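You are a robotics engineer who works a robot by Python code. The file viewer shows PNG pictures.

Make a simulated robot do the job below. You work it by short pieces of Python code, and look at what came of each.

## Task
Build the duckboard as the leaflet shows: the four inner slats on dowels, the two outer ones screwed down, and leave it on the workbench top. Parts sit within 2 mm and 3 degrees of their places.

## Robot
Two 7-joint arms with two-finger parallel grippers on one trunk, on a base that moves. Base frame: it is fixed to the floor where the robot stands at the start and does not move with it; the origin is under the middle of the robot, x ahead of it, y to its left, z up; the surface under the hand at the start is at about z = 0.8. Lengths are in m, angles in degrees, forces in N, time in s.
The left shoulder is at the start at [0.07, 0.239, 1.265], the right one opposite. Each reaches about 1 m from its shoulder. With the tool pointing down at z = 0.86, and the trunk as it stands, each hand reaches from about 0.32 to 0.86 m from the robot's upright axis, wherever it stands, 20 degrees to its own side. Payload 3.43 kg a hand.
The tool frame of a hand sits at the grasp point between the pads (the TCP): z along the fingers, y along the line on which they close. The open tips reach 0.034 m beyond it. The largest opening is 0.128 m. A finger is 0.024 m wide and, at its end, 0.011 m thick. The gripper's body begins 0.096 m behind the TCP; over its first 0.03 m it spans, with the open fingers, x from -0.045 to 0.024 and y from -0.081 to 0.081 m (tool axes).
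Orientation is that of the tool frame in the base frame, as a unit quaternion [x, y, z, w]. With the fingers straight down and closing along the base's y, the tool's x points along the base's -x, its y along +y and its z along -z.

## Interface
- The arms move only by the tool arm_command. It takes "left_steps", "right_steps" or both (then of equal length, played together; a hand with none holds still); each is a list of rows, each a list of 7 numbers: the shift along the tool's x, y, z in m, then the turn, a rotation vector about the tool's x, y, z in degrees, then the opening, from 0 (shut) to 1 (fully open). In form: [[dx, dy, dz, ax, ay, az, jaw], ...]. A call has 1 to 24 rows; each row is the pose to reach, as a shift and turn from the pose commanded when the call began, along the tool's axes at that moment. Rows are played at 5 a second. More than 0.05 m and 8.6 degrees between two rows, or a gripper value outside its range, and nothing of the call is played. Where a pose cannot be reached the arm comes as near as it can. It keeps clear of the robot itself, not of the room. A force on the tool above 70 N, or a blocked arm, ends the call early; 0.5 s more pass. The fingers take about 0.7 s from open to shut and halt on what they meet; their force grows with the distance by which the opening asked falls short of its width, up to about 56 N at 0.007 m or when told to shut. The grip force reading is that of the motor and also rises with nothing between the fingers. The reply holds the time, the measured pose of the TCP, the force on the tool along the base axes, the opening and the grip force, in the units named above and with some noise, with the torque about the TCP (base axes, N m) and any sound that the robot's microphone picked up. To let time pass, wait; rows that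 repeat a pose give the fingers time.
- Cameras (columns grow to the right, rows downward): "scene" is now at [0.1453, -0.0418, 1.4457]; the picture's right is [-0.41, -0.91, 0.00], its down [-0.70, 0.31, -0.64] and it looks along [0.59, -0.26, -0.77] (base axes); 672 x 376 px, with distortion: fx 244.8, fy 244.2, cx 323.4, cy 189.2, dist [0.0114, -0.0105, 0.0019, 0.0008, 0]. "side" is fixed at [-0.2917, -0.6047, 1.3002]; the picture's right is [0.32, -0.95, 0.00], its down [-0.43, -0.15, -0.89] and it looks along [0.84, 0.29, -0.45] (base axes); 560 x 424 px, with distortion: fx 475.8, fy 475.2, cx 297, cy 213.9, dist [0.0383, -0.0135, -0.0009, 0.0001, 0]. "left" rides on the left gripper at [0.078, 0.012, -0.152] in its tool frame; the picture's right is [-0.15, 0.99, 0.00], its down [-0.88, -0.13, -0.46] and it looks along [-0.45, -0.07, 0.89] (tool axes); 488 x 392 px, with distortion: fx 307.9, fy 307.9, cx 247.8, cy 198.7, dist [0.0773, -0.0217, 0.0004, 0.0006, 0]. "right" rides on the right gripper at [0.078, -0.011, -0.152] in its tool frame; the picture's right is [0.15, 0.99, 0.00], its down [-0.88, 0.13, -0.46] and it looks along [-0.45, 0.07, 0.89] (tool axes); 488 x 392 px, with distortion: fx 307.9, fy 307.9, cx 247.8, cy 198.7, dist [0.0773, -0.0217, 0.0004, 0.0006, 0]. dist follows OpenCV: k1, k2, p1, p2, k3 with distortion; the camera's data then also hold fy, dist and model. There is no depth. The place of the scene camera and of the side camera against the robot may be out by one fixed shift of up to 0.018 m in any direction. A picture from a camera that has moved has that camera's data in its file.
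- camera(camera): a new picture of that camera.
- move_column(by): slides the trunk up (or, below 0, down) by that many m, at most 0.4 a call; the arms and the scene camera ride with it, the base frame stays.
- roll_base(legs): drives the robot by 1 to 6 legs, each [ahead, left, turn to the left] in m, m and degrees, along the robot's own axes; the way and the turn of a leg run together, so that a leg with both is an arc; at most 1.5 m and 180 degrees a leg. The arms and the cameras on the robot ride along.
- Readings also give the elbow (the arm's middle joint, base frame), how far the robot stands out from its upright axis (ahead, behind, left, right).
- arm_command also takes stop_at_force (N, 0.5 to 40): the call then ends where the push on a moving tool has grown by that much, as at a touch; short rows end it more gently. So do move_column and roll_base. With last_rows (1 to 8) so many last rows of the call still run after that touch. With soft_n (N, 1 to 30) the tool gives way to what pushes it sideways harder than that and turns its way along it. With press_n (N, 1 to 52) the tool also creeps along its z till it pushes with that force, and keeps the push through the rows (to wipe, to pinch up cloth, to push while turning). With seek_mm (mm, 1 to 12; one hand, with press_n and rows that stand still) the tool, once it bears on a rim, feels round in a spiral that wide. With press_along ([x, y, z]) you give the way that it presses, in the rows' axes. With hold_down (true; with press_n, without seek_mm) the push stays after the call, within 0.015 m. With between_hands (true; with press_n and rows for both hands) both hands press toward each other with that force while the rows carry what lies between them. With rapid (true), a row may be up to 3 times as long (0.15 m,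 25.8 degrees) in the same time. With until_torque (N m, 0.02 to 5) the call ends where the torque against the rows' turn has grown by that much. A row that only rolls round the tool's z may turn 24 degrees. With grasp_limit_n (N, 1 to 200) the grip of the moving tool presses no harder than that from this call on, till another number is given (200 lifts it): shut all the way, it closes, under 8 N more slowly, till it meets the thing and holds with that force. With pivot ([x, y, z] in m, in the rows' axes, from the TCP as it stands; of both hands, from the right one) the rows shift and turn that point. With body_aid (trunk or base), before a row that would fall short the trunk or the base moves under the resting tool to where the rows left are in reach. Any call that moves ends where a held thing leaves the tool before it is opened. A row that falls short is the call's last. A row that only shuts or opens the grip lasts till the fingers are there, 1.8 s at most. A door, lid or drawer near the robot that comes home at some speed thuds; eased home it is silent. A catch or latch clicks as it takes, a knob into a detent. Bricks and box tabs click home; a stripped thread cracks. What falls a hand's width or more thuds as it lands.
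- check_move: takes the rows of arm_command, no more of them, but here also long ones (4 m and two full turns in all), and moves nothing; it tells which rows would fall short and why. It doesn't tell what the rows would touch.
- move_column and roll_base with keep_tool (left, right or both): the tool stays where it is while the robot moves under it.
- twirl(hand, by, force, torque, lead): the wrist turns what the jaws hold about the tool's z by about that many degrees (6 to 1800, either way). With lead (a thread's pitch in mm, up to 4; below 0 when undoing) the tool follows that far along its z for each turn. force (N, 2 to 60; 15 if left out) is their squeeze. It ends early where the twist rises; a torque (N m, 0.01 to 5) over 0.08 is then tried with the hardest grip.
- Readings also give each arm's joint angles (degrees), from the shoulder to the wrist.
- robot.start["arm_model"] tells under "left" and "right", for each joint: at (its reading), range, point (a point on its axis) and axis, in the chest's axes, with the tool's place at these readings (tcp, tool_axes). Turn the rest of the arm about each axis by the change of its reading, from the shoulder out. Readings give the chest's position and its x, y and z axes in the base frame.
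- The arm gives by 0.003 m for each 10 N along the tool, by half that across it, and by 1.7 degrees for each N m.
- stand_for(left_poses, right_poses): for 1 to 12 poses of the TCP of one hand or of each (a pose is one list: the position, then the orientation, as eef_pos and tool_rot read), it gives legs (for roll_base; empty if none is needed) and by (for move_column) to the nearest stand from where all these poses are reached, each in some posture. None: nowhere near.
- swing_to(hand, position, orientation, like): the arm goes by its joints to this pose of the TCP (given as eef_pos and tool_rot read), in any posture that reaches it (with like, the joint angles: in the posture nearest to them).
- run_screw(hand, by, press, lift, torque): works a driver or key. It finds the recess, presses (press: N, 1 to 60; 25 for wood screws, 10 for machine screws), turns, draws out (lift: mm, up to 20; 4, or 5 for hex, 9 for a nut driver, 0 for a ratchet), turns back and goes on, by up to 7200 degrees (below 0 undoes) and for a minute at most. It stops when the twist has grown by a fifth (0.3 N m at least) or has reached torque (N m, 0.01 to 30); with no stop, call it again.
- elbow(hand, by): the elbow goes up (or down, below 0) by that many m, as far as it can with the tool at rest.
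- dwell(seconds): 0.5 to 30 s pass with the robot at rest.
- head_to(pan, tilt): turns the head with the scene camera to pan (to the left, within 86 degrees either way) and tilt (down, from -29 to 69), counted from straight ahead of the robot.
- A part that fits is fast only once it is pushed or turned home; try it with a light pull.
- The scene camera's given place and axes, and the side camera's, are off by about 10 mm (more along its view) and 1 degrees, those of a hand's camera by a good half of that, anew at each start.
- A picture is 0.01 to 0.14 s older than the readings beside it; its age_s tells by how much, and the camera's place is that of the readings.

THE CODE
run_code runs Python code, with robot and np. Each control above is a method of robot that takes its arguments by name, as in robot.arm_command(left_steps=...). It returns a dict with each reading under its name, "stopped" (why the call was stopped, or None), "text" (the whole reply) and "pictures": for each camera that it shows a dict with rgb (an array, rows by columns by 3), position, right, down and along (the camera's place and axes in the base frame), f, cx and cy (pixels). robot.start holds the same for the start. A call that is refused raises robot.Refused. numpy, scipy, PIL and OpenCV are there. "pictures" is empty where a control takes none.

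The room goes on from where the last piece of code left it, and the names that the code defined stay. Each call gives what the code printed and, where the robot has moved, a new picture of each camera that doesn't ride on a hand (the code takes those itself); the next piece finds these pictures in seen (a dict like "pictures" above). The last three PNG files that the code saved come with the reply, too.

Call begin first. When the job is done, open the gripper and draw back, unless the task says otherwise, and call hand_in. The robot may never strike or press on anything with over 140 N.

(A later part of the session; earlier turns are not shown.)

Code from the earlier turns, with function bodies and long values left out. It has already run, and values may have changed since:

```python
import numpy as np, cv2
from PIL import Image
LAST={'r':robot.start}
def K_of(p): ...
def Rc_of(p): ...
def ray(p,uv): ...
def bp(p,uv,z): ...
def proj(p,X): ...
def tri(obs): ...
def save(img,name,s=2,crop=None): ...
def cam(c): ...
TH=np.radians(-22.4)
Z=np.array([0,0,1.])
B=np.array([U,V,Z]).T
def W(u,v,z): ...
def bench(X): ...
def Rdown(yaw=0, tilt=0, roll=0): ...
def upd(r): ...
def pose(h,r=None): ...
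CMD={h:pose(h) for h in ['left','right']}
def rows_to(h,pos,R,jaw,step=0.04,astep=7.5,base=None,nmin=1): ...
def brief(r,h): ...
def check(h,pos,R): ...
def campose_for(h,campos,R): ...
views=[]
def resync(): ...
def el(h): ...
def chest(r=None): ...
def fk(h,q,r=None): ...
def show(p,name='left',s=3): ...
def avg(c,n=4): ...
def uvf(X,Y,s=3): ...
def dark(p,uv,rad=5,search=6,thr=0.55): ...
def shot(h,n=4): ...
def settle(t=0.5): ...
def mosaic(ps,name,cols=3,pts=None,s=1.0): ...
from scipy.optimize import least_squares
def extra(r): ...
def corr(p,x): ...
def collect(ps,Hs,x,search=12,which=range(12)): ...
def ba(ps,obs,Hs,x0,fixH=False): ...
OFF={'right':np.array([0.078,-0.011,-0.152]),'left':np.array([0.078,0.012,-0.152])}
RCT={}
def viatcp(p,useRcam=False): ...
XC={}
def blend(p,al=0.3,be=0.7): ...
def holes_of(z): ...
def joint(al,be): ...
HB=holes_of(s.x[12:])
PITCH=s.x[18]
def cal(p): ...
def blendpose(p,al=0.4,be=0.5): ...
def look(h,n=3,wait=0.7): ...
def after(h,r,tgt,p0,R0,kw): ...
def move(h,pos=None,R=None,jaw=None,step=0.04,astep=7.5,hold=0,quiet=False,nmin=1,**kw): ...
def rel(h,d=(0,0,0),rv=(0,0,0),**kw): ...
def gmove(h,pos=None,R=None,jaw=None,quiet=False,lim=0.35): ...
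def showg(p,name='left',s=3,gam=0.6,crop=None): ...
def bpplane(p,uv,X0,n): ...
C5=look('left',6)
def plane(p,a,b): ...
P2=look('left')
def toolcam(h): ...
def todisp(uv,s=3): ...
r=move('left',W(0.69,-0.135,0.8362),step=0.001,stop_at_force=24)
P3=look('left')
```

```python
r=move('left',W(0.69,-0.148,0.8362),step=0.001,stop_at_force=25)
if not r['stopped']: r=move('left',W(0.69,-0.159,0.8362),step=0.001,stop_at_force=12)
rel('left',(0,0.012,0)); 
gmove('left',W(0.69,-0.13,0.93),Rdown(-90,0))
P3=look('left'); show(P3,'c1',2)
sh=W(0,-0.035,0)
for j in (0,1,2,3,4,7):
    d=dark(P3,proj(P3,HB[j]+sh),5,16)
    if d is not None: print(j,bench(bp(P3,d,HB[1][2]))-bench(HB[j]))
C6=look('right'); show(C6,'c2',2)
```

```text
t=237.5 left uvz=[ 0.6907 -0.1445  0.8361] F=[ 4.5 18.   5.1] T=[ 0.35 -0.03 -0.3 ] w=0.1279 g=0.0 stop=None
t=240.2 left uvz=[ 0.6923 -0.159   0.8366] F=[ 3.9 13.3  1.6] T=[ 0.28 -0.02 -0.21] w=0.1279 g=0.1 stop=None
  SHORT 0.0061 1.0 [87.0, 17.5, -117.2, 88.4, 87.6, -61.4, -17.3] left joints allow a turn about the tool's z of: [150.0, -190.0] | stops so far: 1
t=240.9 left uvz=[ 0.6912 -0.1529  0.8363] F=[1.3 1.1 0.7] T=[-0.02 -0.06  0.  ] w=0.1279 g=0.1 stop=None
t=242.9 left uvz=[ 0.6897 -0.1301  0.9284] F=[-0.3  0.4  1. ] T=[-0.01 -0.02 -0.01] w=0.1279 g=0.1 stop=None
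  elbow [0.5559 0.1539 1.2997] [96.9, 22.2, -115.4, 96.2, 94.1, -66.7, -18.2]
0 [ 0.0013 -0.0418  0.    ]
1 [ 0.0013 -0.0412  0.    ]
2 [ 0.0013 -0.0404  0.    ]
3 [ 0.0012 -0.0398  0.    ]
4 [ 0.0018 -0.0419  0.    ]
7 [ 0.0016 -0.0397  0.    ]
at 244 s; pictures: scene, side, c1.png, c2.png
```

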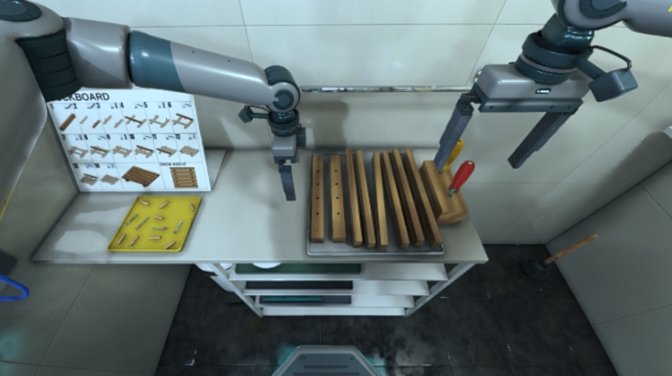

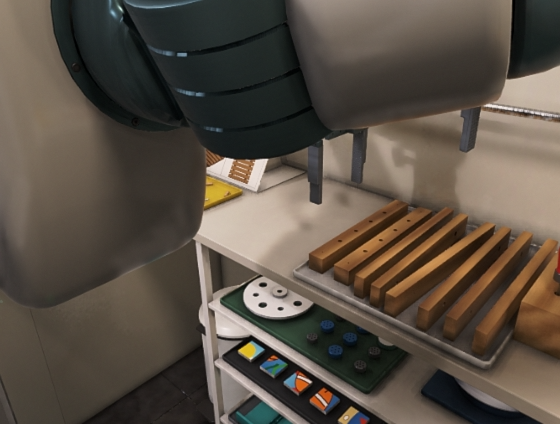

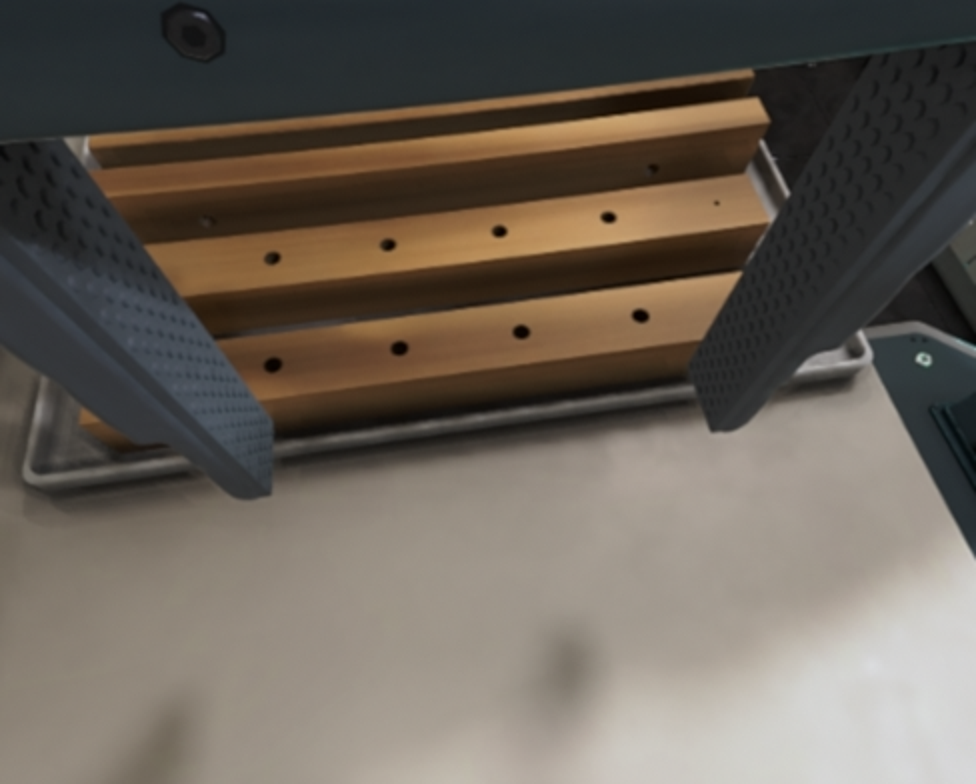

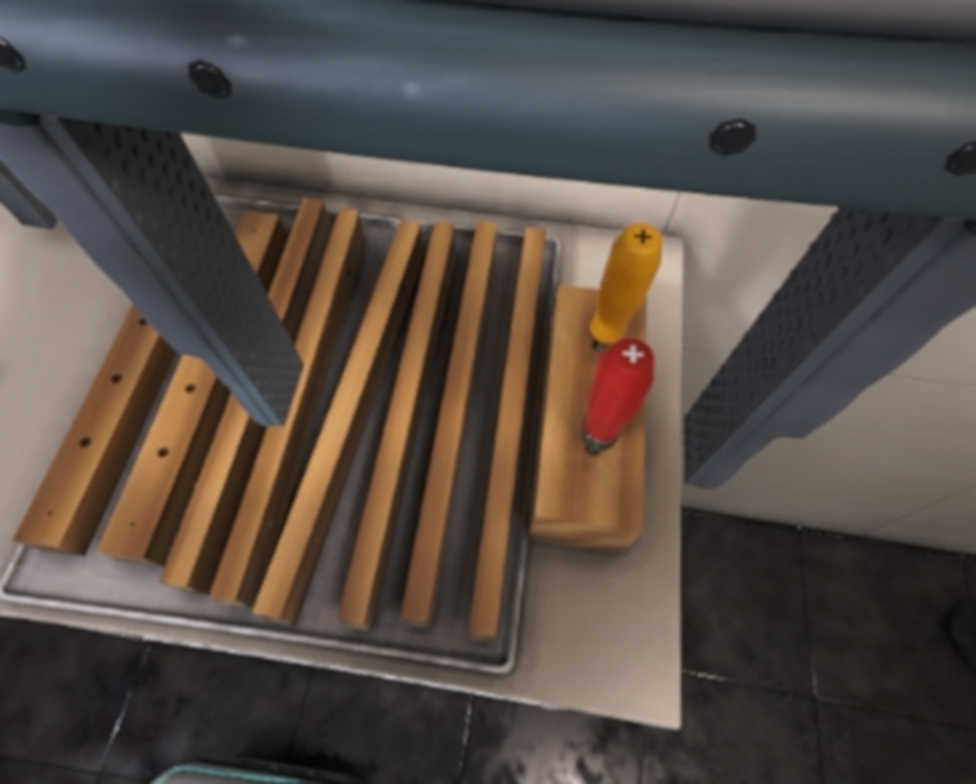

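```python
gmove('left',W(0.64,-0.13,1.0),Rdown(-30,0))
def basepose():
    x,y,hd=LAST['r']['robot x, y, heading']; b=bench([x,y,0]); return b[0],b[1],hd-np.degrees(TH)
def base_to(u,v,hd=None,**kw):
    bu,bv,bh=basepose(); legs=[]
    d=np.array([u-bu,v-bv]); c,s_=np.cos(np.radians(bh)),np.sin(np.radians(bh))
    if np.linalg.norm(d)>0.003: legs.append([float(c*d[0]+s_*d[1]),float(-s_*d[0]+c*d[1]),0])
    if hd is not None and abs(hd-bh)>0.5: legs.append([0,0,float(hd-bh)])
    r=upd(robot.roll_base(legs=legs,**kw)); settle(0.5); resync(); print('base',np.round(basepose(),3),r['stopped']); return r
base_to(0.08,-0.30,30)
base_to(0.15,-0.30)
upd(robot.head_to(pan=-15,tilt=56))
for h in CMD: print(h,bench(CMD[h][0])); el(h)
```

```text
t=247.2 left uvz=[ 0.6396 -0.1303  1.0005] F=[-0.1 -0.7  0.6] T=[-0.02 -0.03  0.  ] w=0.1279 g=0.1 stop=None
  elbow [0.5399 0.1753 1.3566] [105.1, 25.1, -114.6, 108.2, 97.7, -68.7, 49.0]
base [ 0.082 -0.3   29.9  ] None
base [ 0.145 -0.294 30.   ] None
left [0.5864 0.0577 1.0002]
  elbow [0.3461 0.2744 1.3539] [105.1, 25.1, -114.5, 108.1, 97.8, -68.7, 48.8]
right [ 0.7029 -0.3007  1.1204]
  elbow [ 0.7101 -0.6388  1.3673] [114.6, 56.0, -105.0, 125.4, -76.4, 86.8, -112.9]
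at 254 s; pictures: scene, side
```

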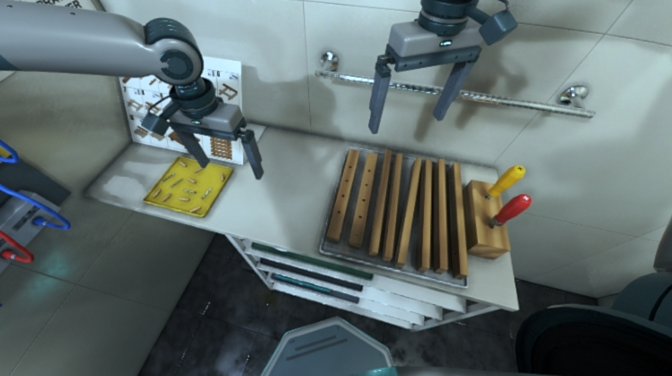

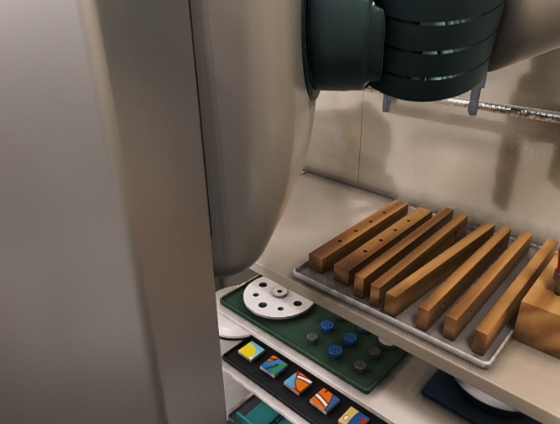

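```python
d=ray(views[0],(686/1.6,172/1.6))[0]; o=views[0]['position']; print('shelf corner',bench(o+d*(0.59-bench(o)[1])/bench(d)[1]))
KS=np.array([-2.5,-1.5,-.5,.5,1.5,2.5])
def bat_holes(b):
    cu,cv_,a,z=b
    return np.array([W(cu+k*PITCH*np.cos(a),cv_+k*PITCH*np.sin(a),z) for k in KS])
def fit_bat(p,b,search=10,use=range(6),freez=False,verbose=True):
    Hh=bat_holes(b); obs=[]
    for j in use:
        dist=np.linalg.norm(Hh[j]-p['position']); small=j in (0,5)
        d=dark(p,proj(p,Hh[j]),(0.0015 if small else 0.004)*308/dist,search,0.25 if small else 0.55)
        if d is not None: obs.append((j,d))
    if len(obs)<2: print('too few holes',obs); return None
    for it in range(3):
        def f(x):
            uv=proj(p,bat_holes([x[0],x[1],x[2],x[3] if freez else b[3]])); return np.r_[np.ravel([uv[j]-d for j,d in obs]),(x[3]-b[3])*20]
        s=least_squares(f,np.array(b,float),x_scale=[1e-3,1e-3,1e-2,1e-3],loss='soft_l1',f_scale=0.4)
        e=np.abs(s.fun[:-1].reshape(-1,2)).max(1)
        if e.max()>1.0 and len(obs)>2: obs.pop(int(e.argmax()))
        else: break
    if verbose: print('bat u %.4f v %.4f ang %.2f z %.4f'%(s.x[0],s.x[1],np.degrees(s.x[2]),s.x[3]),[j for j,d in obs],e.round(2))
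    return s.x
gmove('right',W(0.691,-0.198,0.95),Rdown(0,0))
p=look('right')
b=fit_bat(p,[0.691,-0.198,0,0.838],12,range(1,5)); b=fit_bat(p,b,4,freez=True)
def jw(w): return float(np.clip(w/0.128,0,1))
move('right',W(b[0],b[1],0.89),Rdown(np.degrees(b[2]),0),jaw=jw(0.043),hold=2)
p=look('right'); b=fit_bat(p,b,5); show(p,'c1',2); print(bench(p['tcp'][0]))
```

```text
shelf corner [0.7795 0.59   1.5595]
t=255.2 right uvz=[ 0.6913 -0.1972  0.9488] F=[-0.2 -0.6 -0.7] T=[ 0.01  0.   -0.03] w=0.1278 g=0.0 stop=None
  elbow [ 0.7536 -0.5149  1.2927] [96.5, 39.8, -111.7, 117.9, -94.2, 72.0, -71.9]
bat u 0.6910 v -0.1981 ang -0.06 z 0.8380 [1, 2, 3, 4] [0.02 0.06 0.05 0.11]
bat u 0.6910 v -0.1981 ang -0.06 z 0.8379 [1, 2, 3, 4] [0.05 0.06 0.07 0.08]
t=256.9 right uvz=[ 0.6904 -0.1986  0.89  ] F=[ 0.5 -0.2 -0.2] T=[0.01 0.01 0.04] w=0.0428 g=0.0 stop=None
bat u 0.6912 v -0.1981 ang -0.14 z 0.8379 [1, 2, 3, 4] [0.2  0.12 0.23 0.19]
[ 0.6909 -0.1991  0.8902]
at 258 s; pictures: scene, side, c1.png
```

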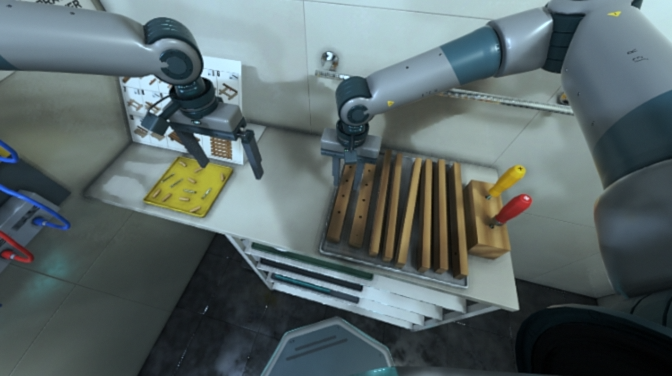

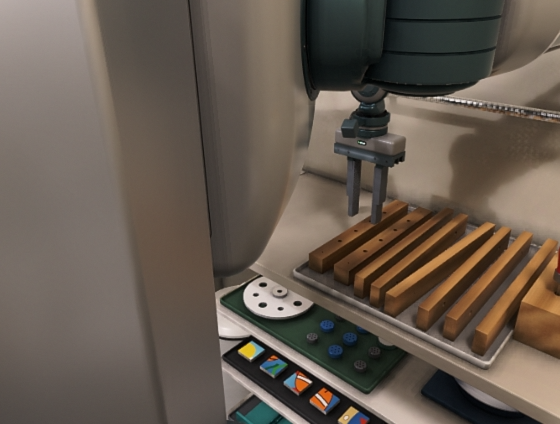

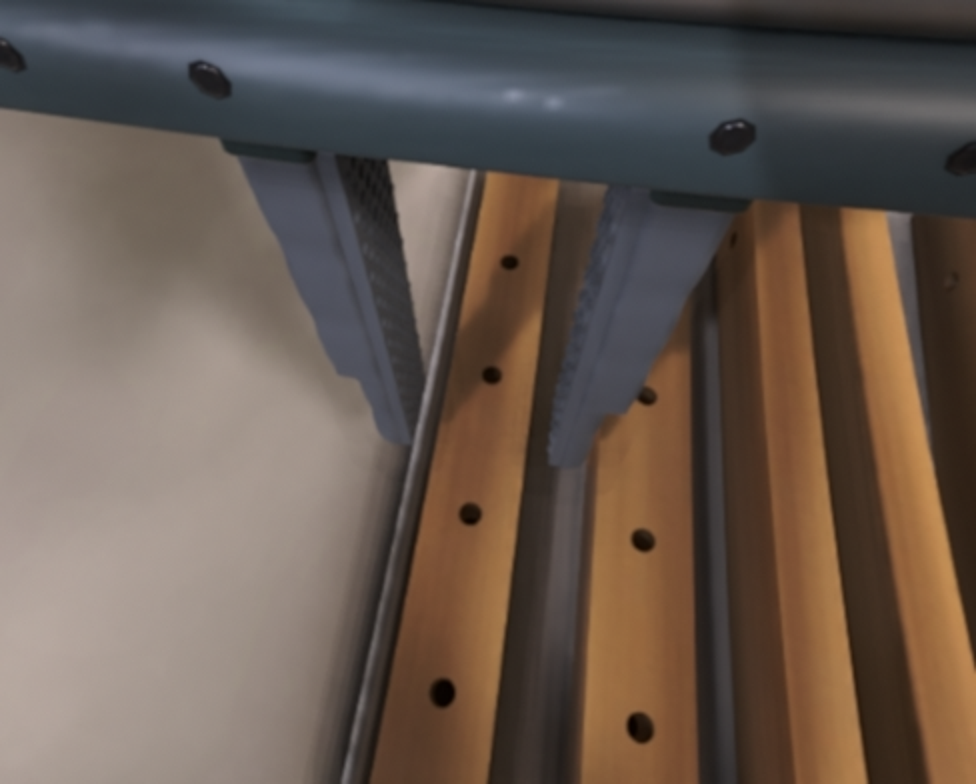

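```python
gmove('left',W(0.59,0.285,0.97),Rdown(20,0))
move('right',W(b[0],b[1],0.849),Rdown(np.degrees(b[2]),0),step=0.015)
r=move('right',jaw=0,hold=3,grasp_limit_n=200)
rel('right',(0,0,0.06),step=0.015)
gmove('right',W(0.654,0.080,0.875),Rdown(0,0))
p=look('right'); show(p,'c1',2)
t=bench(p['tcp'][0]); b1=fit_bat(p,[t[0],t[1],0,t[2]-0.011],6,freez=True); print(t,LAST['r']['right_wrist_force'])
Y1=look('left',wait=0); show(Y1,'c2',3)
```

```text
t=262.4 left uvz=[0.591  0.2853 0.9725] F=[-0.6  0.9  0.7] T=[ 0.   -0.01 -0.02] w=0.1279 g=0.0 stop=None
  elbow [0.2706 0.3343 1.3167] [101.1, 38.5, -117.1, 86.3, 100.5, -70.5, 34.1]
t=263.5 right uvz=[ 0.6886 -0.1965  0.8491] F=[ 1.4 -1.   0.4] T=[ 0.03  0.01 -0.01] w=0.0428 g=0.0 stop=None
t=264.7 right uvz=[ 0.6909 -0.1981  0.8482] F=[ 0.6 -0.6  0.7] T=[0.16 0.37 0.06] w=0.0313 g=56.1 stop=None
t=266.2 right uvz=[ 0.6904 -0.1984  0.9082] F=[-0.5  0.3 -2.9] T=[-0.02 -0.02 -0.01] w=0.0313 g=56.2 stop=None
t=268.5 right uvz=[0.6513 0.0808 0.8755] F=[ 0.1 -0.2 -2.4] T=[0.   0.01 0.  ] w=0.0313 g=56.0 stop=None
  elbow [ 0.6892 -0.244   1.2154] [83.5, 2.0, -106.1, 73.8, -92.2, 72.3, -77.3]
bat u 0.6524 v 0.0805 ang 0.20 z 0.8647 [1, 2, 3, 4] [0.11 0.23 0.11 0.16]
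[0.6514 0.0804 0.8755] [0.5, -0.3, -1.8]
at 269 s; pictures: scene, side, c1.png, c2.png
```

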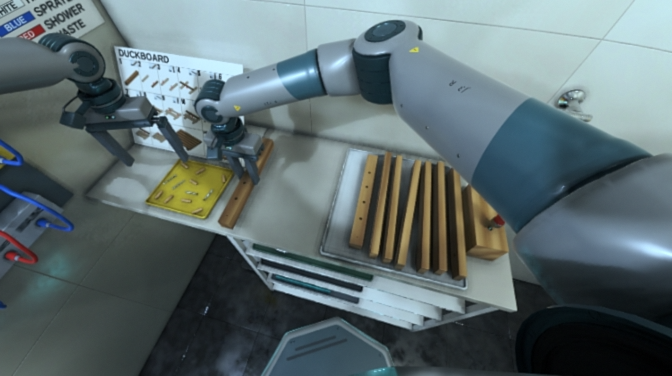

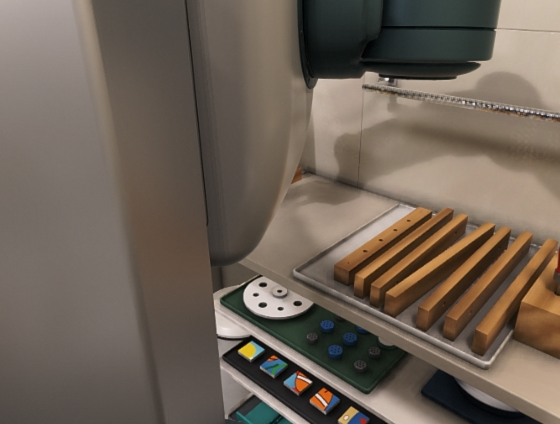

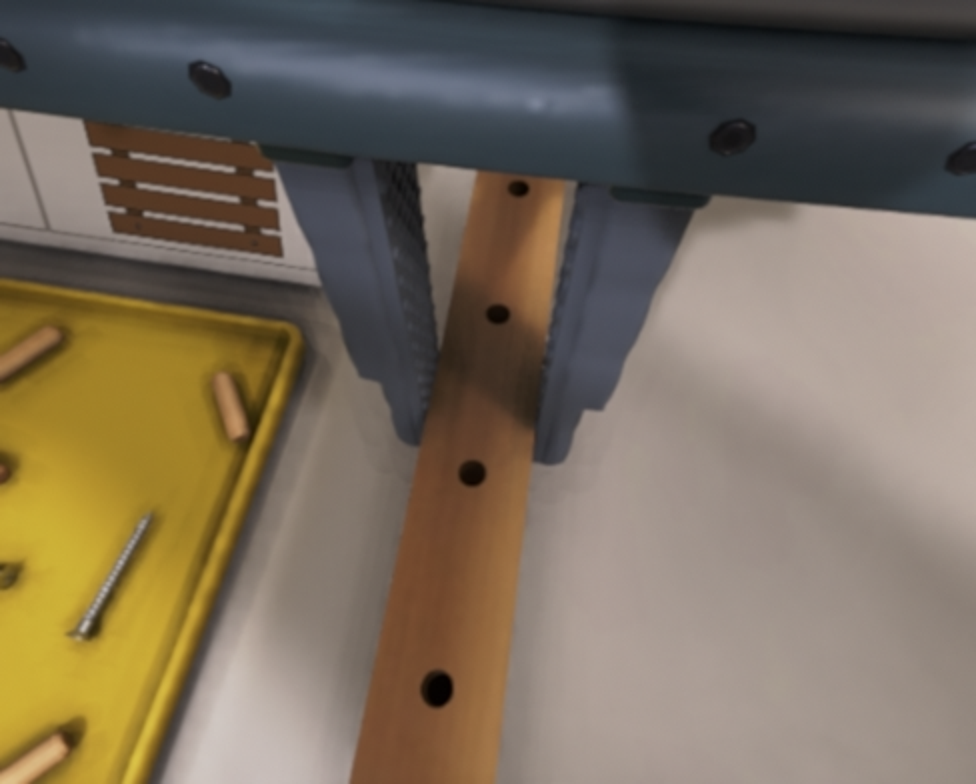

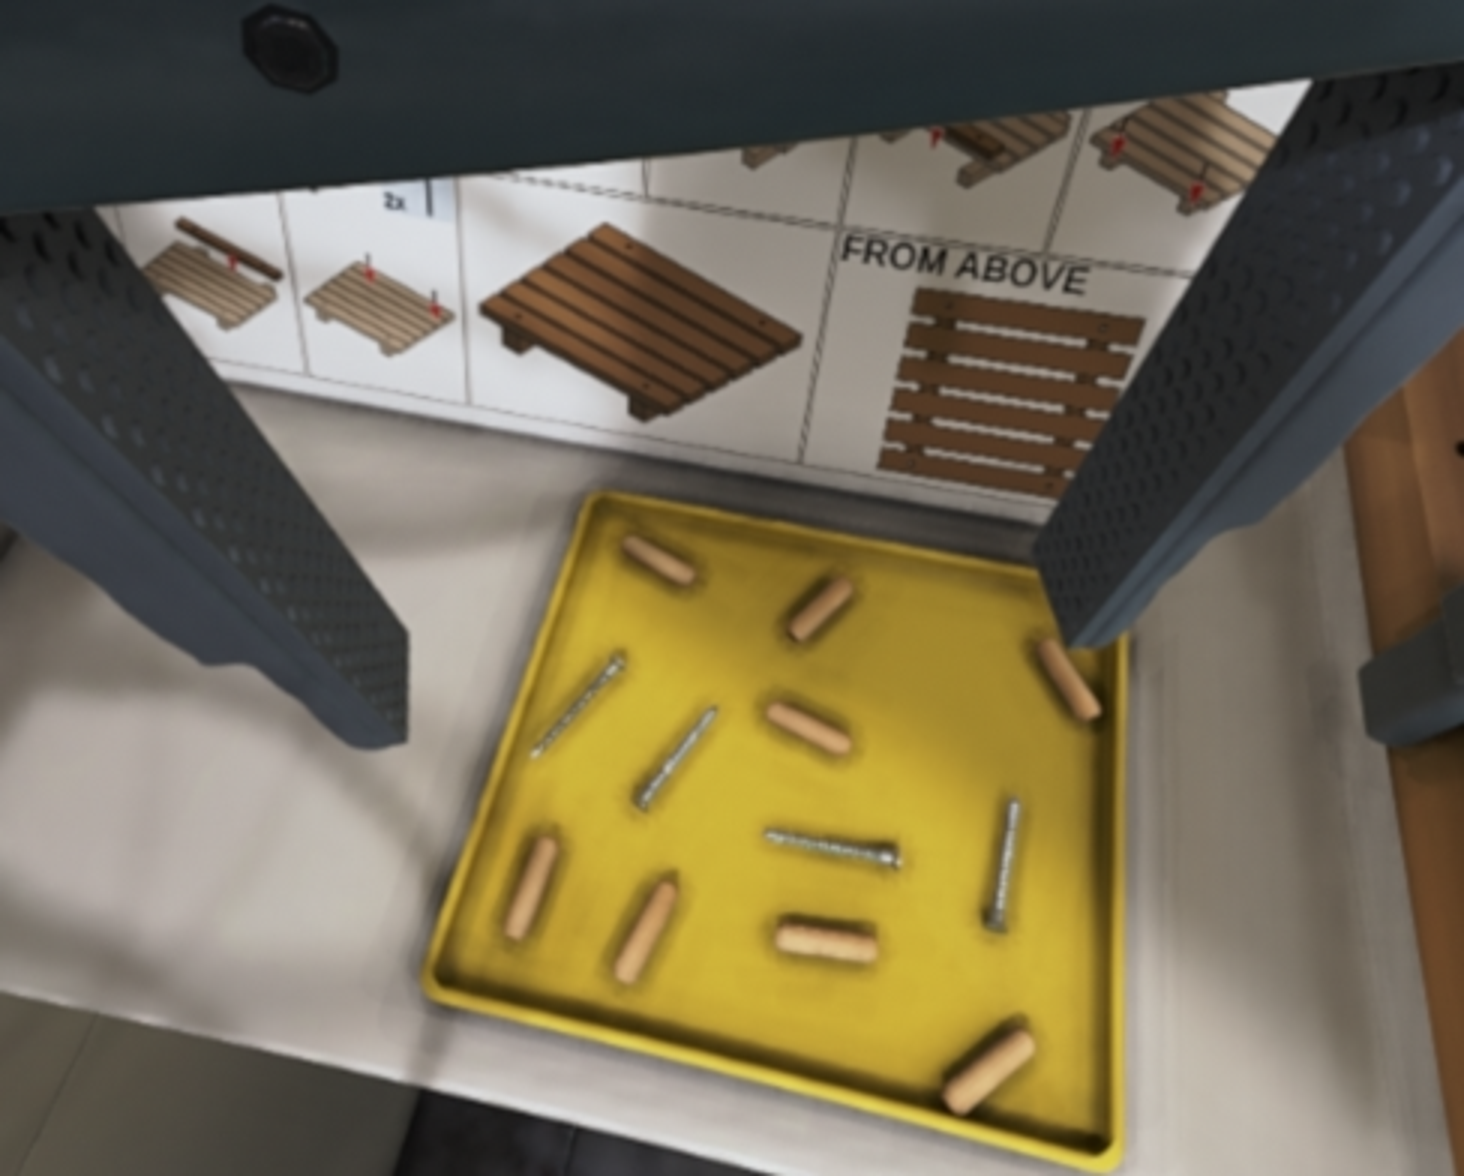

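```python
def setdown_bat(tu,tv,ta=0):
    for it in range(2):
        p=look('right'); t=bench(p['tcp'][0]); b=fit_bat(p,[t[0],t[1],0,t[2]-0.011],6,freez=True)
        rel('right',(tu-b[0],tv-b[1],0.853-t[2]),(0,0,ta-np.degrees(b[2])),quiet=True,step=0.01)
    r=rel('right',(0,0,-0.018),step=0.0015,stop_at_force=5)
    settle(0.5); print(LAST['r']['right_wrist_force'],LAST['r']['right_wrist_torque'])
    move('right',jaw=jw(0.045),hold=2,quiet=True)
    rel('right',(0,0,0.04),step=0.02,quiet=True)
    rel('right',(0,0,0.05),jaw=1,quiet=True)
    p=look('right'); return fit_bat(p,[tu,tv,0,0.834],6,freez=True),p
bL,p=setdown_bat(0.654,0.080); show(p,'c1',2)
```

```text
bat u 0.6524 v 0.0805 ang 0.19 z 0.8647 [1, 2, 3, 4] [0.11 0.22 0.11 0.15]
bat u 0.6544 v 0.0791 ang -0.22 z 0.8416 [1, 2, 3, 4] [0.15 0.33 0.11 0.27]
t=275.8 right uvz=[0.6532 0.08   0.8431] F=[-0.6  0.4 -2.4] T=[ 0.   -0.08 -0.01] w=0.0313 g=55.6 stop=stopped in row 12 (right hand): the force on the tool changed by as much as was asked; the commanded pose now lies on the row's line, as far along as the tool got
[0.6, 0.2, -1.6] [-0.02, -0.02, -0.01]
bat u 0.6536 v 0.0808 ang 0.31 z 0.8322 [1, 2, 3, 4] [0.08 0.11 0.18 0.19]
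at 280 s; pictures: scene, side, c1.png
```

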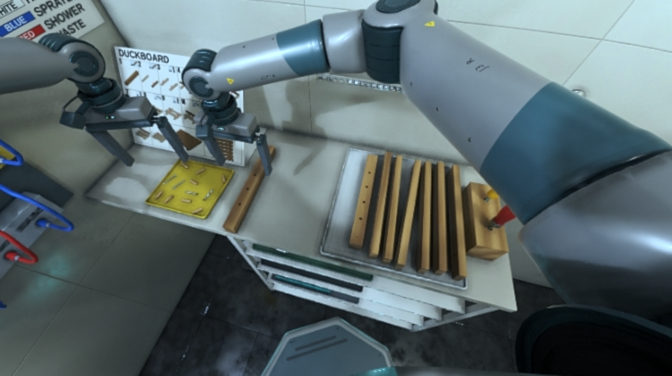

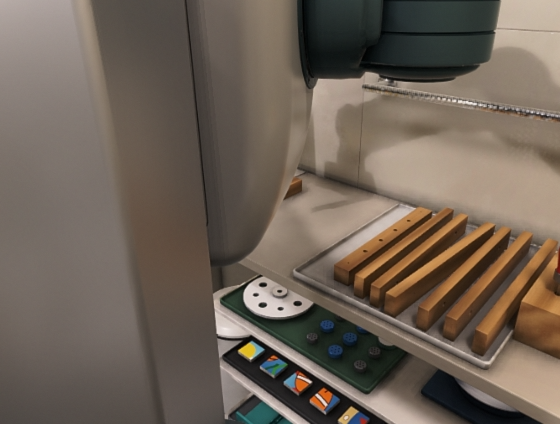

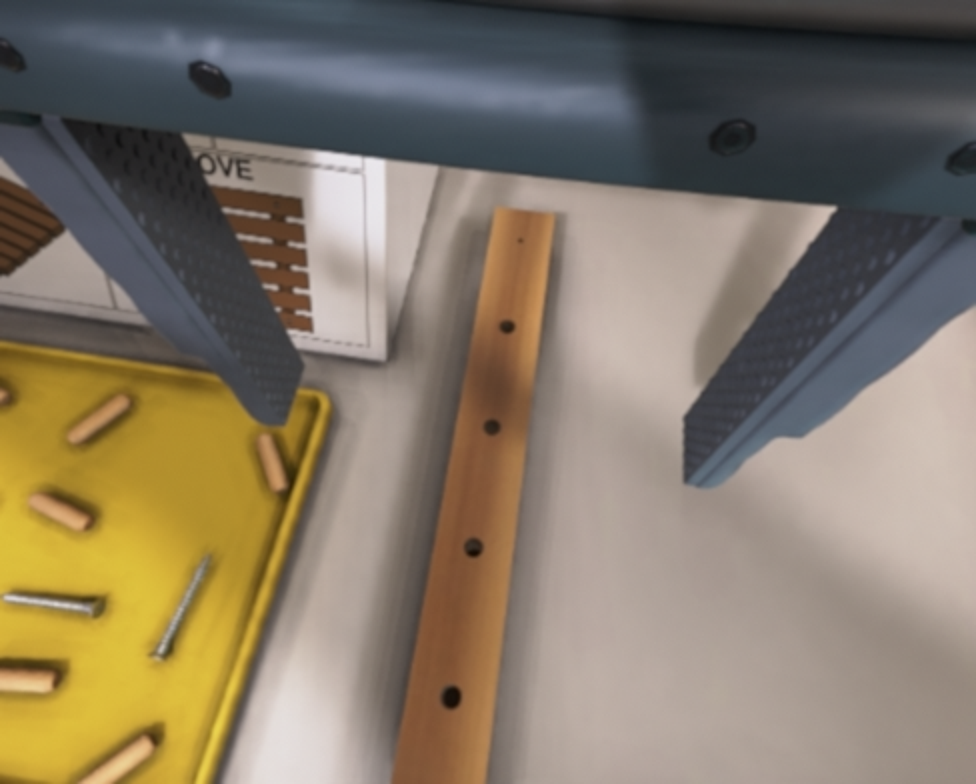

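```python
gmove('right',W(0.691,-0.256,0.95),Rdown(0,0))
p=look('right')
b=fit_bat(p,[0.691,-0.256,0,0.838],10,range(1,5))
move('right',W(b[0],b[1],0.89),Rdown(np.degrees(b[2]),0),jaw=jw(0.041),hold=2)
p=look('right'); b=fit_bat(p,b,5)
r=move('right',W(b[0],b[1],0.849),Rdown(np.degrees(b[2]),0),step=0.005,stop_at_force=6)
assert not r['stopped']
r=move('right',jaw=0,hold=3)
rel('right',(0,0,0.05),step=0.015)
gmove('right',W(0.6548,-0.148,0.885),Rdown(0,0))
bR,p=setdown_bat(0.6545,-0.1483,0.2)
gmove('right',W(0.63,-0.035,1.03),Rdown(0,-5))
p=look('right'); show(p,'c1',3)
bL=fit_bat(p,bL,5); bR=fit_bat(p,bR,5)
```

```text
t=283.1 right uvz=[ 0.6904 -0.2568  0.9507] F=[ 0.5 -0.1 -0.1] T=[-0.02  0.03  0.02] w=0.1277 g=0.1 stop=None
  elbow [ 0.7414 -0.5775  1.2866] [91.4, 48.7, -109.1, 123.7, -100.0, 74.5, -73.7]
bat u 0.6907 v -0.2555 ang -0.02 z 0.8380 [1, 2, 3, 4] [0.06 0.07 0.1  0.01]
t=285.3 right uvz=[ 0.6901 -0.2557  0.8894] F=[-0.3  0.5 -0.1] T=[-0.01 -0.02  0.04] w=0.0414 g=0.1 stop=None
bat u 0.6914 v -0.2552 ang -0.07 z 0.8380 [1, 2, 3, 4] [0.09 0.11 0.15 0.17]
t=288.3 right uvz=[ 0.6913 -0.2545  0.8486] F=[-0.4 -0.5  0.2] T=[-0.01 -0.01  0.01] w=0.0414 g=0.0 stop=None
t=289.4 right uvz=[ 0.6911 -0.2542  0.8485] F=[-1.5  0.3  0.9] T=[-0.12 -0.33  0.  ] w=0.0314 g=55.8 stop=None
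t=290.8 right uvz=[ 0.6922 -0.2557  0.9002] F=[-0.1 -0.5 -2.7] T=[0.04 0.01 0.02] w=0.0314 g=55.8 stop=None
t=291.9 right uvz=[ 0.653  -0.1472  0.884 ] F=[ 0.7  0.  -2.6] T=[-0.01  0.01  0.  ] w=0.0314 g=55.9 stop=None
  elbow [ 0.752  -0.4502  1.2344] [84.1, 31.4, -108.6, 113.2, -104.0, 72.5, -65.1]
bat u 0.6535 v -0.1476 ang -0.13 z 0.8727 [1, 2, 3, 4] [0.06 0.06 0.19 0.18]
bat u 0.6553 v -0.1476 ang 0.36 z 0.8426 [1, 2, 3, 4] [0.1  0.14 0.23 0.28]
t=297.2 right uvz=[ 0.6551 -0.1486  0.8482] F=[-0.4 -1.4 -0.2] T=[-0.08  0.01 -0.04] w=0.0314 g=55.6 stop=stopped in row 8 (right hand): the force on the tool changed by as much as was asked; the commanded pose now lies on the row's line, as far along as the tool got
[-0.6, -1.9, -0.4] [-0.12, 0.05, 0.03]
bat u 0.6549 v -0.1483 ang 0.26 z 0.8324 [1, 2, 3, 4] [0.03 0.08 0.1  0.06]
t=303.4 right uvz=[ 0.6295 -0.0347  1.0318] F=[ 0.3  1.  -0.5] T=[ 0.02 -0.02 -0.02] w=0.1278 g=0.1 stop=None
  elbow [ 0.7382 -0.3635  1.3079] [94.9, 19.5, -97.4, 102.2, -82.2, 81.3, -68.7]
bat u 0.6535 v 0.0820 ang 0.19 z 0.8322 [0, 1, 2, 3, 4] [0.23 0.05 0.06 0.17 0.08]
bat u 0.6533 v -0.1484 ang 0.37 z 0.8324 [0, 1, 2, 4] [0.09 0.07 0.06 0.26]
at 304 s; pictures: scene, side, c1.png
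```

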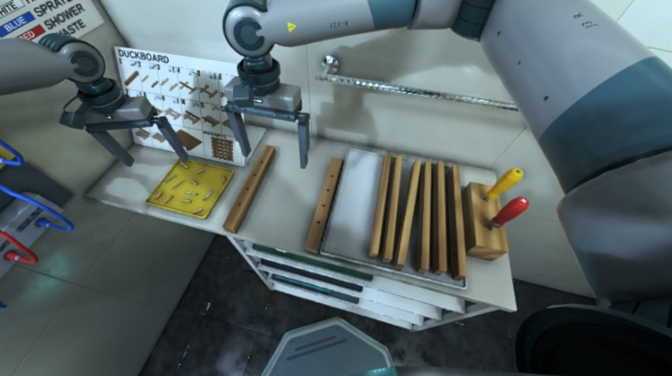

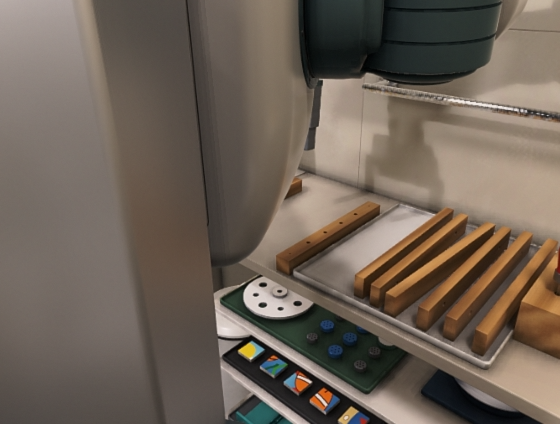

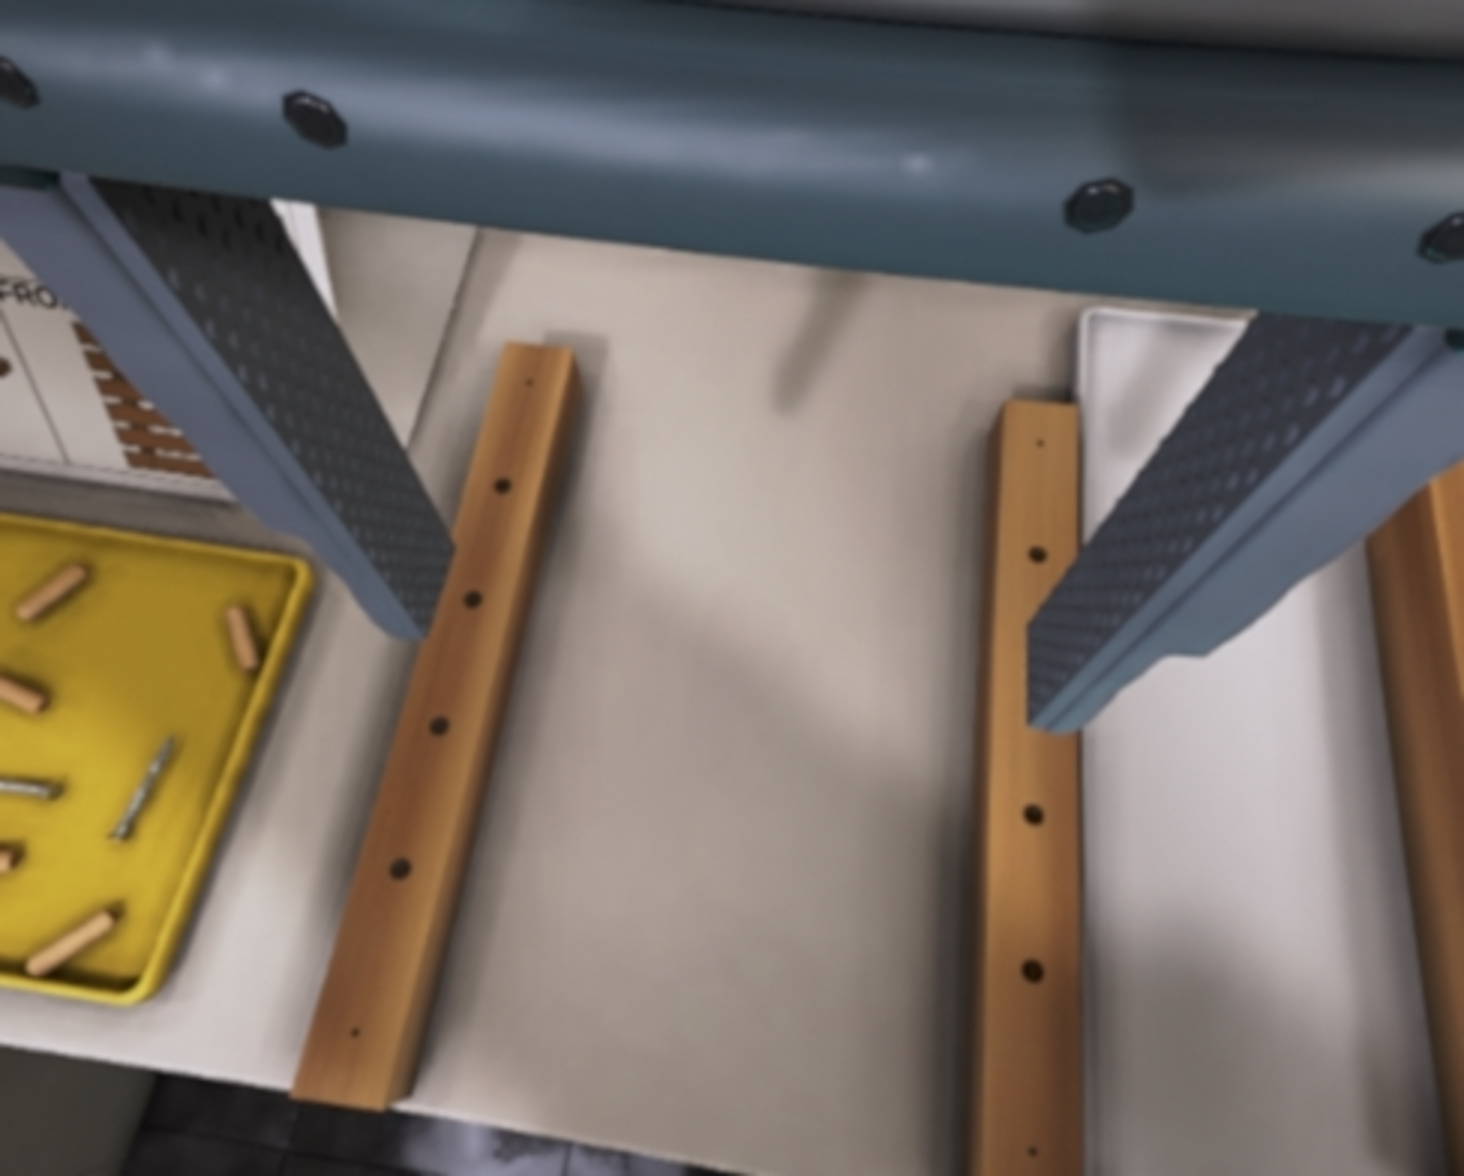

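```python
from PIL import ImageDraw
def ortho(p,z,u0,u1,v0,v1,res=0.00025):
    us=np.arange(u1,u0,-res); vs=np.arange(v1,v0,-res)
    UU,VV=np.meshgrid(us,vs,indexing='ij'); X=np.stack([UU,VV,np.full_like(UU,z)],-1).reshape(-1,3)@B.T
    uv=fproj(p,X).reshape(len(us),len(vs),2).astype(np.float32)
    im=cv2.remap(p['rgb'],uv[...,0],uv[...,1],cv2.INTER_CUBIC)
    return im,us,vs
def fproj(p,X):
    Xc=(X-p['position'])@Rc_of(p); x=Xc[:,0]/Xc[:,2]; y=Xc[:,1]/Xc[:,2]; k1,k2,p1,p2,k3=p['dist']; r2=x*x+y*y; f=1+k1*r2+k2*r2*r2
    out=np.c_[p['f']*(x*f+2*p1*x*y+p2*(r2+2*x*x))+p['cx'],p['fy']*(y*f+p1*(r2+2*y*y)+2*p2*x*y)+p['cy']]
    out[(r2>1.6)|(Xc[:,2]<0)]=-100
    return out
def grid(im,us,vs,name,st=0.02,marks=()):
    I=Image.fromarray(im); d=ImageDraw.Draw(I); res=us[0]-us[1]
    for u in np.arange(np.ceil(us[-1]/st)*st,us[0],st):
        y=(us[0]-u)/res; d.line([(0,y),(12,y)],fill=(0,0,255)); d.text((14,y-5),'%.3f'%u,fill=(0,0,255))
    for v in np.arange(np.ceil(vs[-1]/st)*st,vs[0],st):
        x=(vs[0]-v)/res; d.line([(x,0),(x,12)],fill=(0,0,255)); d.text((x-12,14),'%.3f'%v,fill=(0,0,255))
    for m in marks:
        x=(vs[0]-m[1])/res;y=(us[0]-m[0])/res; d.line([(x-5,y),(x+5,y)],fill=(0,255,0)); d.line([(x,y-5),(x,y+5)],fill=(0,255,0))
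    if name: I.save(name+'.png')
    return I
def dowels(p,z,box=(0.49,0.72,0.14,0.37),name=None):
    im,us,vs=ortho(p,z,*box); f=cv2.GaussianBlur(im,(0,0),1).astype(float)+1
    m=((f[...,1]/f[...,0]<0.81)&(f[...,2]/f[...,0]>0.36)&(f[...,2]/f[...,0]<0.75)&(f[...,0]>95)).astype(np.uint8)
    m=cv2.morphologyEx(m,cv2.MORPH_OPEN,np.ones((5,5),np.uint8))
    n,lab,st,_=cv2.connectedComponentsWithStats(m); out=[];mk=[]
    for i in range(1,n):
        if not 1500<st[i,4]<6000: continue
        yy,xx=np.nonzero(lab==i); P=np.c_[us[yy],vs[xx]]; c=P.mean(0); w,E=np.linalg.eigh(np.cov(P.T)); a=E[:,1]
        if a[0]<0:a=-a
        s=(P-c)@a; lo,hi=np.percentile(s,[1,99]); out.append((c[0],c[1],np.degrees(np.arctan2(a[1],a[0])),hi-lo,np.sqrt(12*w[0]))); mk+=[c,c+a*0.015,c-a*0.015]
    if name: grid(im,us,vs,name,marks=mk)
    return np.array(out)
Y1=look('left',4)
c5=C5
X,res=tri([(C5,uvf(576,662)),(Y1,uvf(809,729))]); print(bench(X),res)
X,res=tri([(C5,uvf(472,876)),(Y1,uvf(826,939))]); print(bench(X),res)
X,res=tri([(C5,uvf(752,805)),(Y1,uvf(1015,799))]); print(bench(X),res)
DW=dowels(Y1,0.808,name='c1'); print(DW)
```

```text
[0.6213 0.2648 0.8089] [0.0003, 0.0003]
[0.5564 0.2502 0.8096] [0.0006, 0.0006]
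[0.611  0.1963 0.8084] [0.0001, 0.0001]
[[  0.6751   0.3292  67.1377   0.0307   0.0084]
 [  0.667    0.2671 -32.0967   0.0302   0.0086]
 [  0.6572   0.18    29.9608   0.03     0.0084]
 [  0.6216   0.2653  73.0852   0.0298   0.0081]
 [  0.5561   0.3418  -5.9411   0.0296   0.0086]
 [  0.5505   0.3038 -20.1106   0.0291   0.008 ]]
at 305 s; pictures: scene, side, c1.png
```

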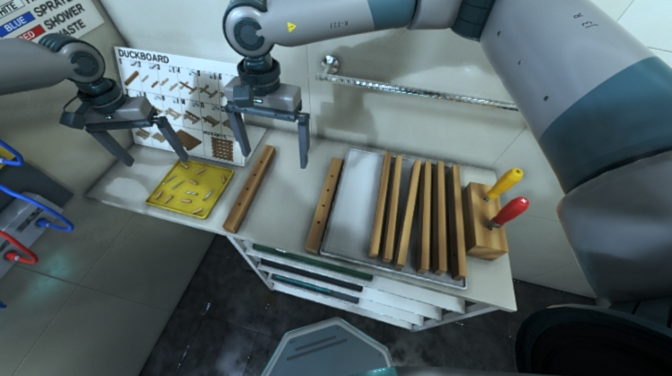

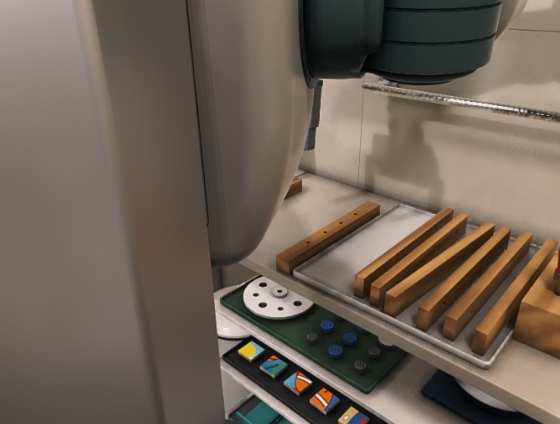

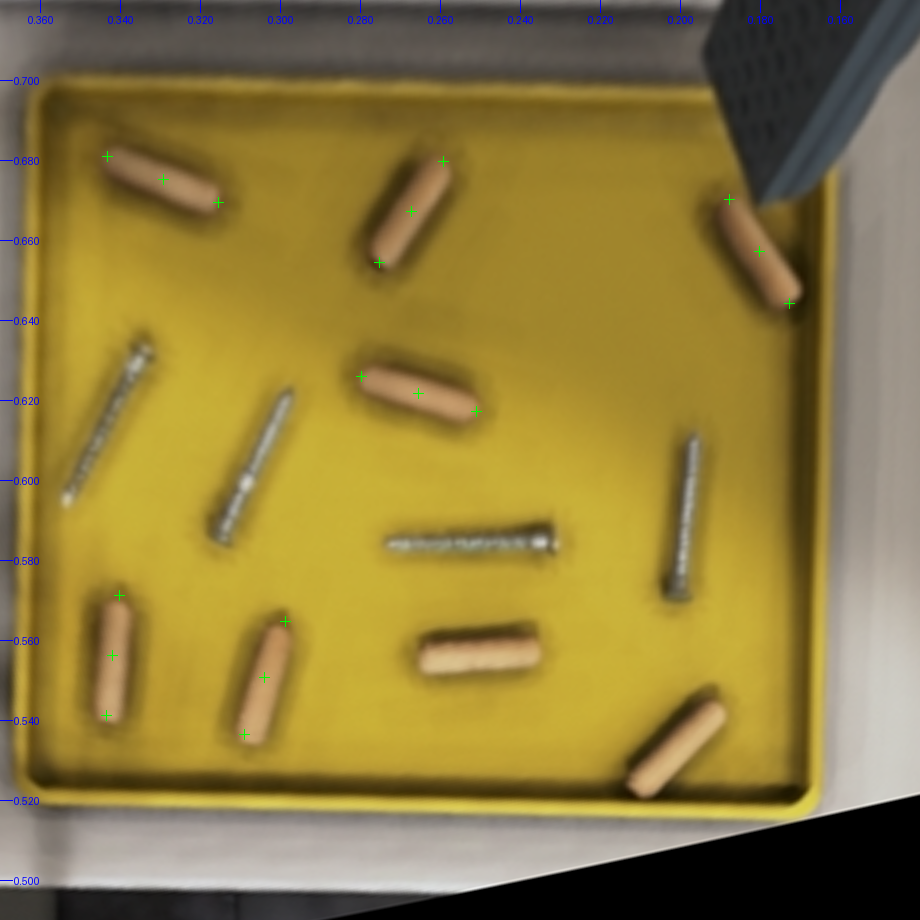

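```python
def dowels(p,z,box=(0.49,0.72,0.14,0.37),name=None):
    im,us,vs=ortho(p,z,*box); f=cv2.GaussianBlur(im,(0,0),1).astype(float)+1
    R_,G_,B_=f[...,0],f[...,1],f[...,2]
    m=(((R_-G_)/np.maximum(R_-B_,1)>0.30)&(B_/R_>0.38)&(B_/R_<0.80)&(R_>85)).astype(np.uint8)
    m=cv2.morphologyEx(m,cv2.MORPH_OPEN,np.ones((7,7),np.uint8))
    n,lab,st,_=cv2.connectedComponentsWithStats(m); out=[];mk=[]
    for i in range(1,n):
        if not 1800<st[i,4]<6000: continue
        yy,xx=np.nonzero(lab==i); P=np.c_[us[yy],vs[xx]]; c=P.mean(0); w,E=np.linalg.eigh(np.cov(P.T)); a=E[:,1]
        if a[0]<0:a=-a
        s=(P-c)@a; lo,hi=np.percentile(s,[1,99]); out.append((c[0],c[1],np.degrees(np.arctan2(a[1],a[0])),hi-lo,np.sqrt(12*w[0]))); mk+=[c,c+a*0.015,c-a*0.015]
    if name: grid(im,us,vs,name,marks=mk)
    return np.array(out)
DW=dowels(Y1,0.809); print(DW)
def hv(a): return W(np.cos(np.radians(a)),np.sin(np.radians(a)),0)
def yaw_to(h,pos,yaw,cur,**kw):
    # turn by way of intermediate yaws so that the wrist keeps inside its range
    p0=CMD[h][0]; n=int(max(1,np.ceil(abs(yaw-cur)/90)))
    for i in range(1,n+1):
        r=gmove(h,p0+(np.array(pos)-p0)*i/n,Rdown(cur+(yaw-cur)*i/n,0),quiet=i<n,**kw)
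        if r is None: raise RuntimeError('blocked')
    return r
def curyaw(h):
    x=bench(CMD[h][1].apply([-1,0,0])); y=np.degrees(np.arctan2(x[1],x[0]))
    q=LAST['r'][h+'_joint angles'][6]; est=(q-14) if h=='left' else (-q-72)
    return y+360*np.round((est-y)/360)
def pick_dowel(c,yaw,openw=0.017,over=0.013):
    c=W(c[0],c[1],0)
    yaw_to('left',c+hv(yaw)*0.014+Z*0.885,yaw,curyaw('left'),jaw=jw(0.04))
    p=look('left'); cb=bench(c); D=dowels(p,0.809,(cb[0]-0.035,cb[0]+0.035,cb[1]-0.035,cb[1]+0.035),'c1')
    d=D[np.argmin(np.hypot(D[:,0]-cb[0],D[:,1]-cb[1]))]; print(d); assert np.hypot(d[0]-cb[0],d[1]-cb[1])<0.006 and abs(d[3]-0.0295)<0.003
    yaw=d[2]+180*np.round((yaw-d[2])/180); g=W(d[0],d[1],0)+hv(yaw)*(0.015-over+0.012)
    move('left',g+Z*0.853,Rdown(yaw,0),jaw=jw(openw),hold=1,quiet=True,step=0.015)
    r=move('left',g+Z*0.835,step=0.0015,stop_at_force=2.5)
    if bench(CMD['left'][0])[2]>0.8425: print('stopped high'); return False
    rel('left',(0,0,0.0005),quiet=True)
    r=move('left',jaw=0,hold=3,grasp_limit_n=30)
    r=rel('left',(0,0,0.05),step=0.015)
    return True
gmove('right',W(0.64,-0.22,1.03),Rdown(30,0))
pick_dowel((0.6216,0.2653),73)
p=look('left'); show(p,'c2',3)
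```

```text
[[  0.6745   0.3292  67.7912   0.0302   0.0082]
 [  0.6664   0.2674 -32.257    0.0295   0.0086]
 [  0.6567   0.1805  29.9103   0.0298   0.009 ]
 [  0.6213   0.2654  73.2446   0.0293   0.0077]
 [  0.5542   0.3416  -4.6303   0.0296   0.0077]
 [  0.5479   0.304  -15.6596   0.0292   0.0077]
 [  0.556    0.2506 -85.7567   0.0295   0.0078]
 [  0.5325   0.2011 -44.7994   0.0297   0.0079]]
t=306.4 right uvz=[ 0.6406 -0.222   1.03  ] F=[-0.1  0.3  0.1] T=[0.01 0.04 0.  ] w=0.1278 g=0.1 stop=None
  elbow [ 0.7505 -0.5397  1.3053] [96.1, 43.5, -99.5, 129.3, -90.0, 83.2, -94.3]
t=310.7 left uvz=[0.6265 0.2777 0.8853] F=[ 0.4  0.6 -0.2] T=[-0.01  0.02  0.03] w=0.0405 g=0.1 stop=None
  elbow [0.3164 0.3057 1.2716] [92.2, 31.4, -119.3, 76.0, 98.9, -63.3, 85.1]
[ 0.6207  0.2653 73.5601  0.0299  0.0077]
t=315.5 left uvz=[0.6241 0.28   0.84  ] F=[-0.7 -0.6  0.8] T=[-0.03 -0.02 -0.03] w=0.0176 g=0.0 stop=stopped in row 12 (left hand): the force on the tool changed by as much as was asked; the commanded pose now lies on the row's line, as far along as the tool got
t=317.2 left uvz=[0.6237 0.2797 0.84  ] F=[ 0.4 -1.  -0.5] T=[-0.02  0.   -0.02] w=0.0063 g=37.5 stop=None
t=318.5 left uvz=[0.6243 0.2792 0.8912] F=[-0.6  0.   0.8] T=[-0.04  0.05  0.03] w=0.0063 g=37.5 stop=None
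at 319 s; pictures: scene, side, c1.png, c2.png
```

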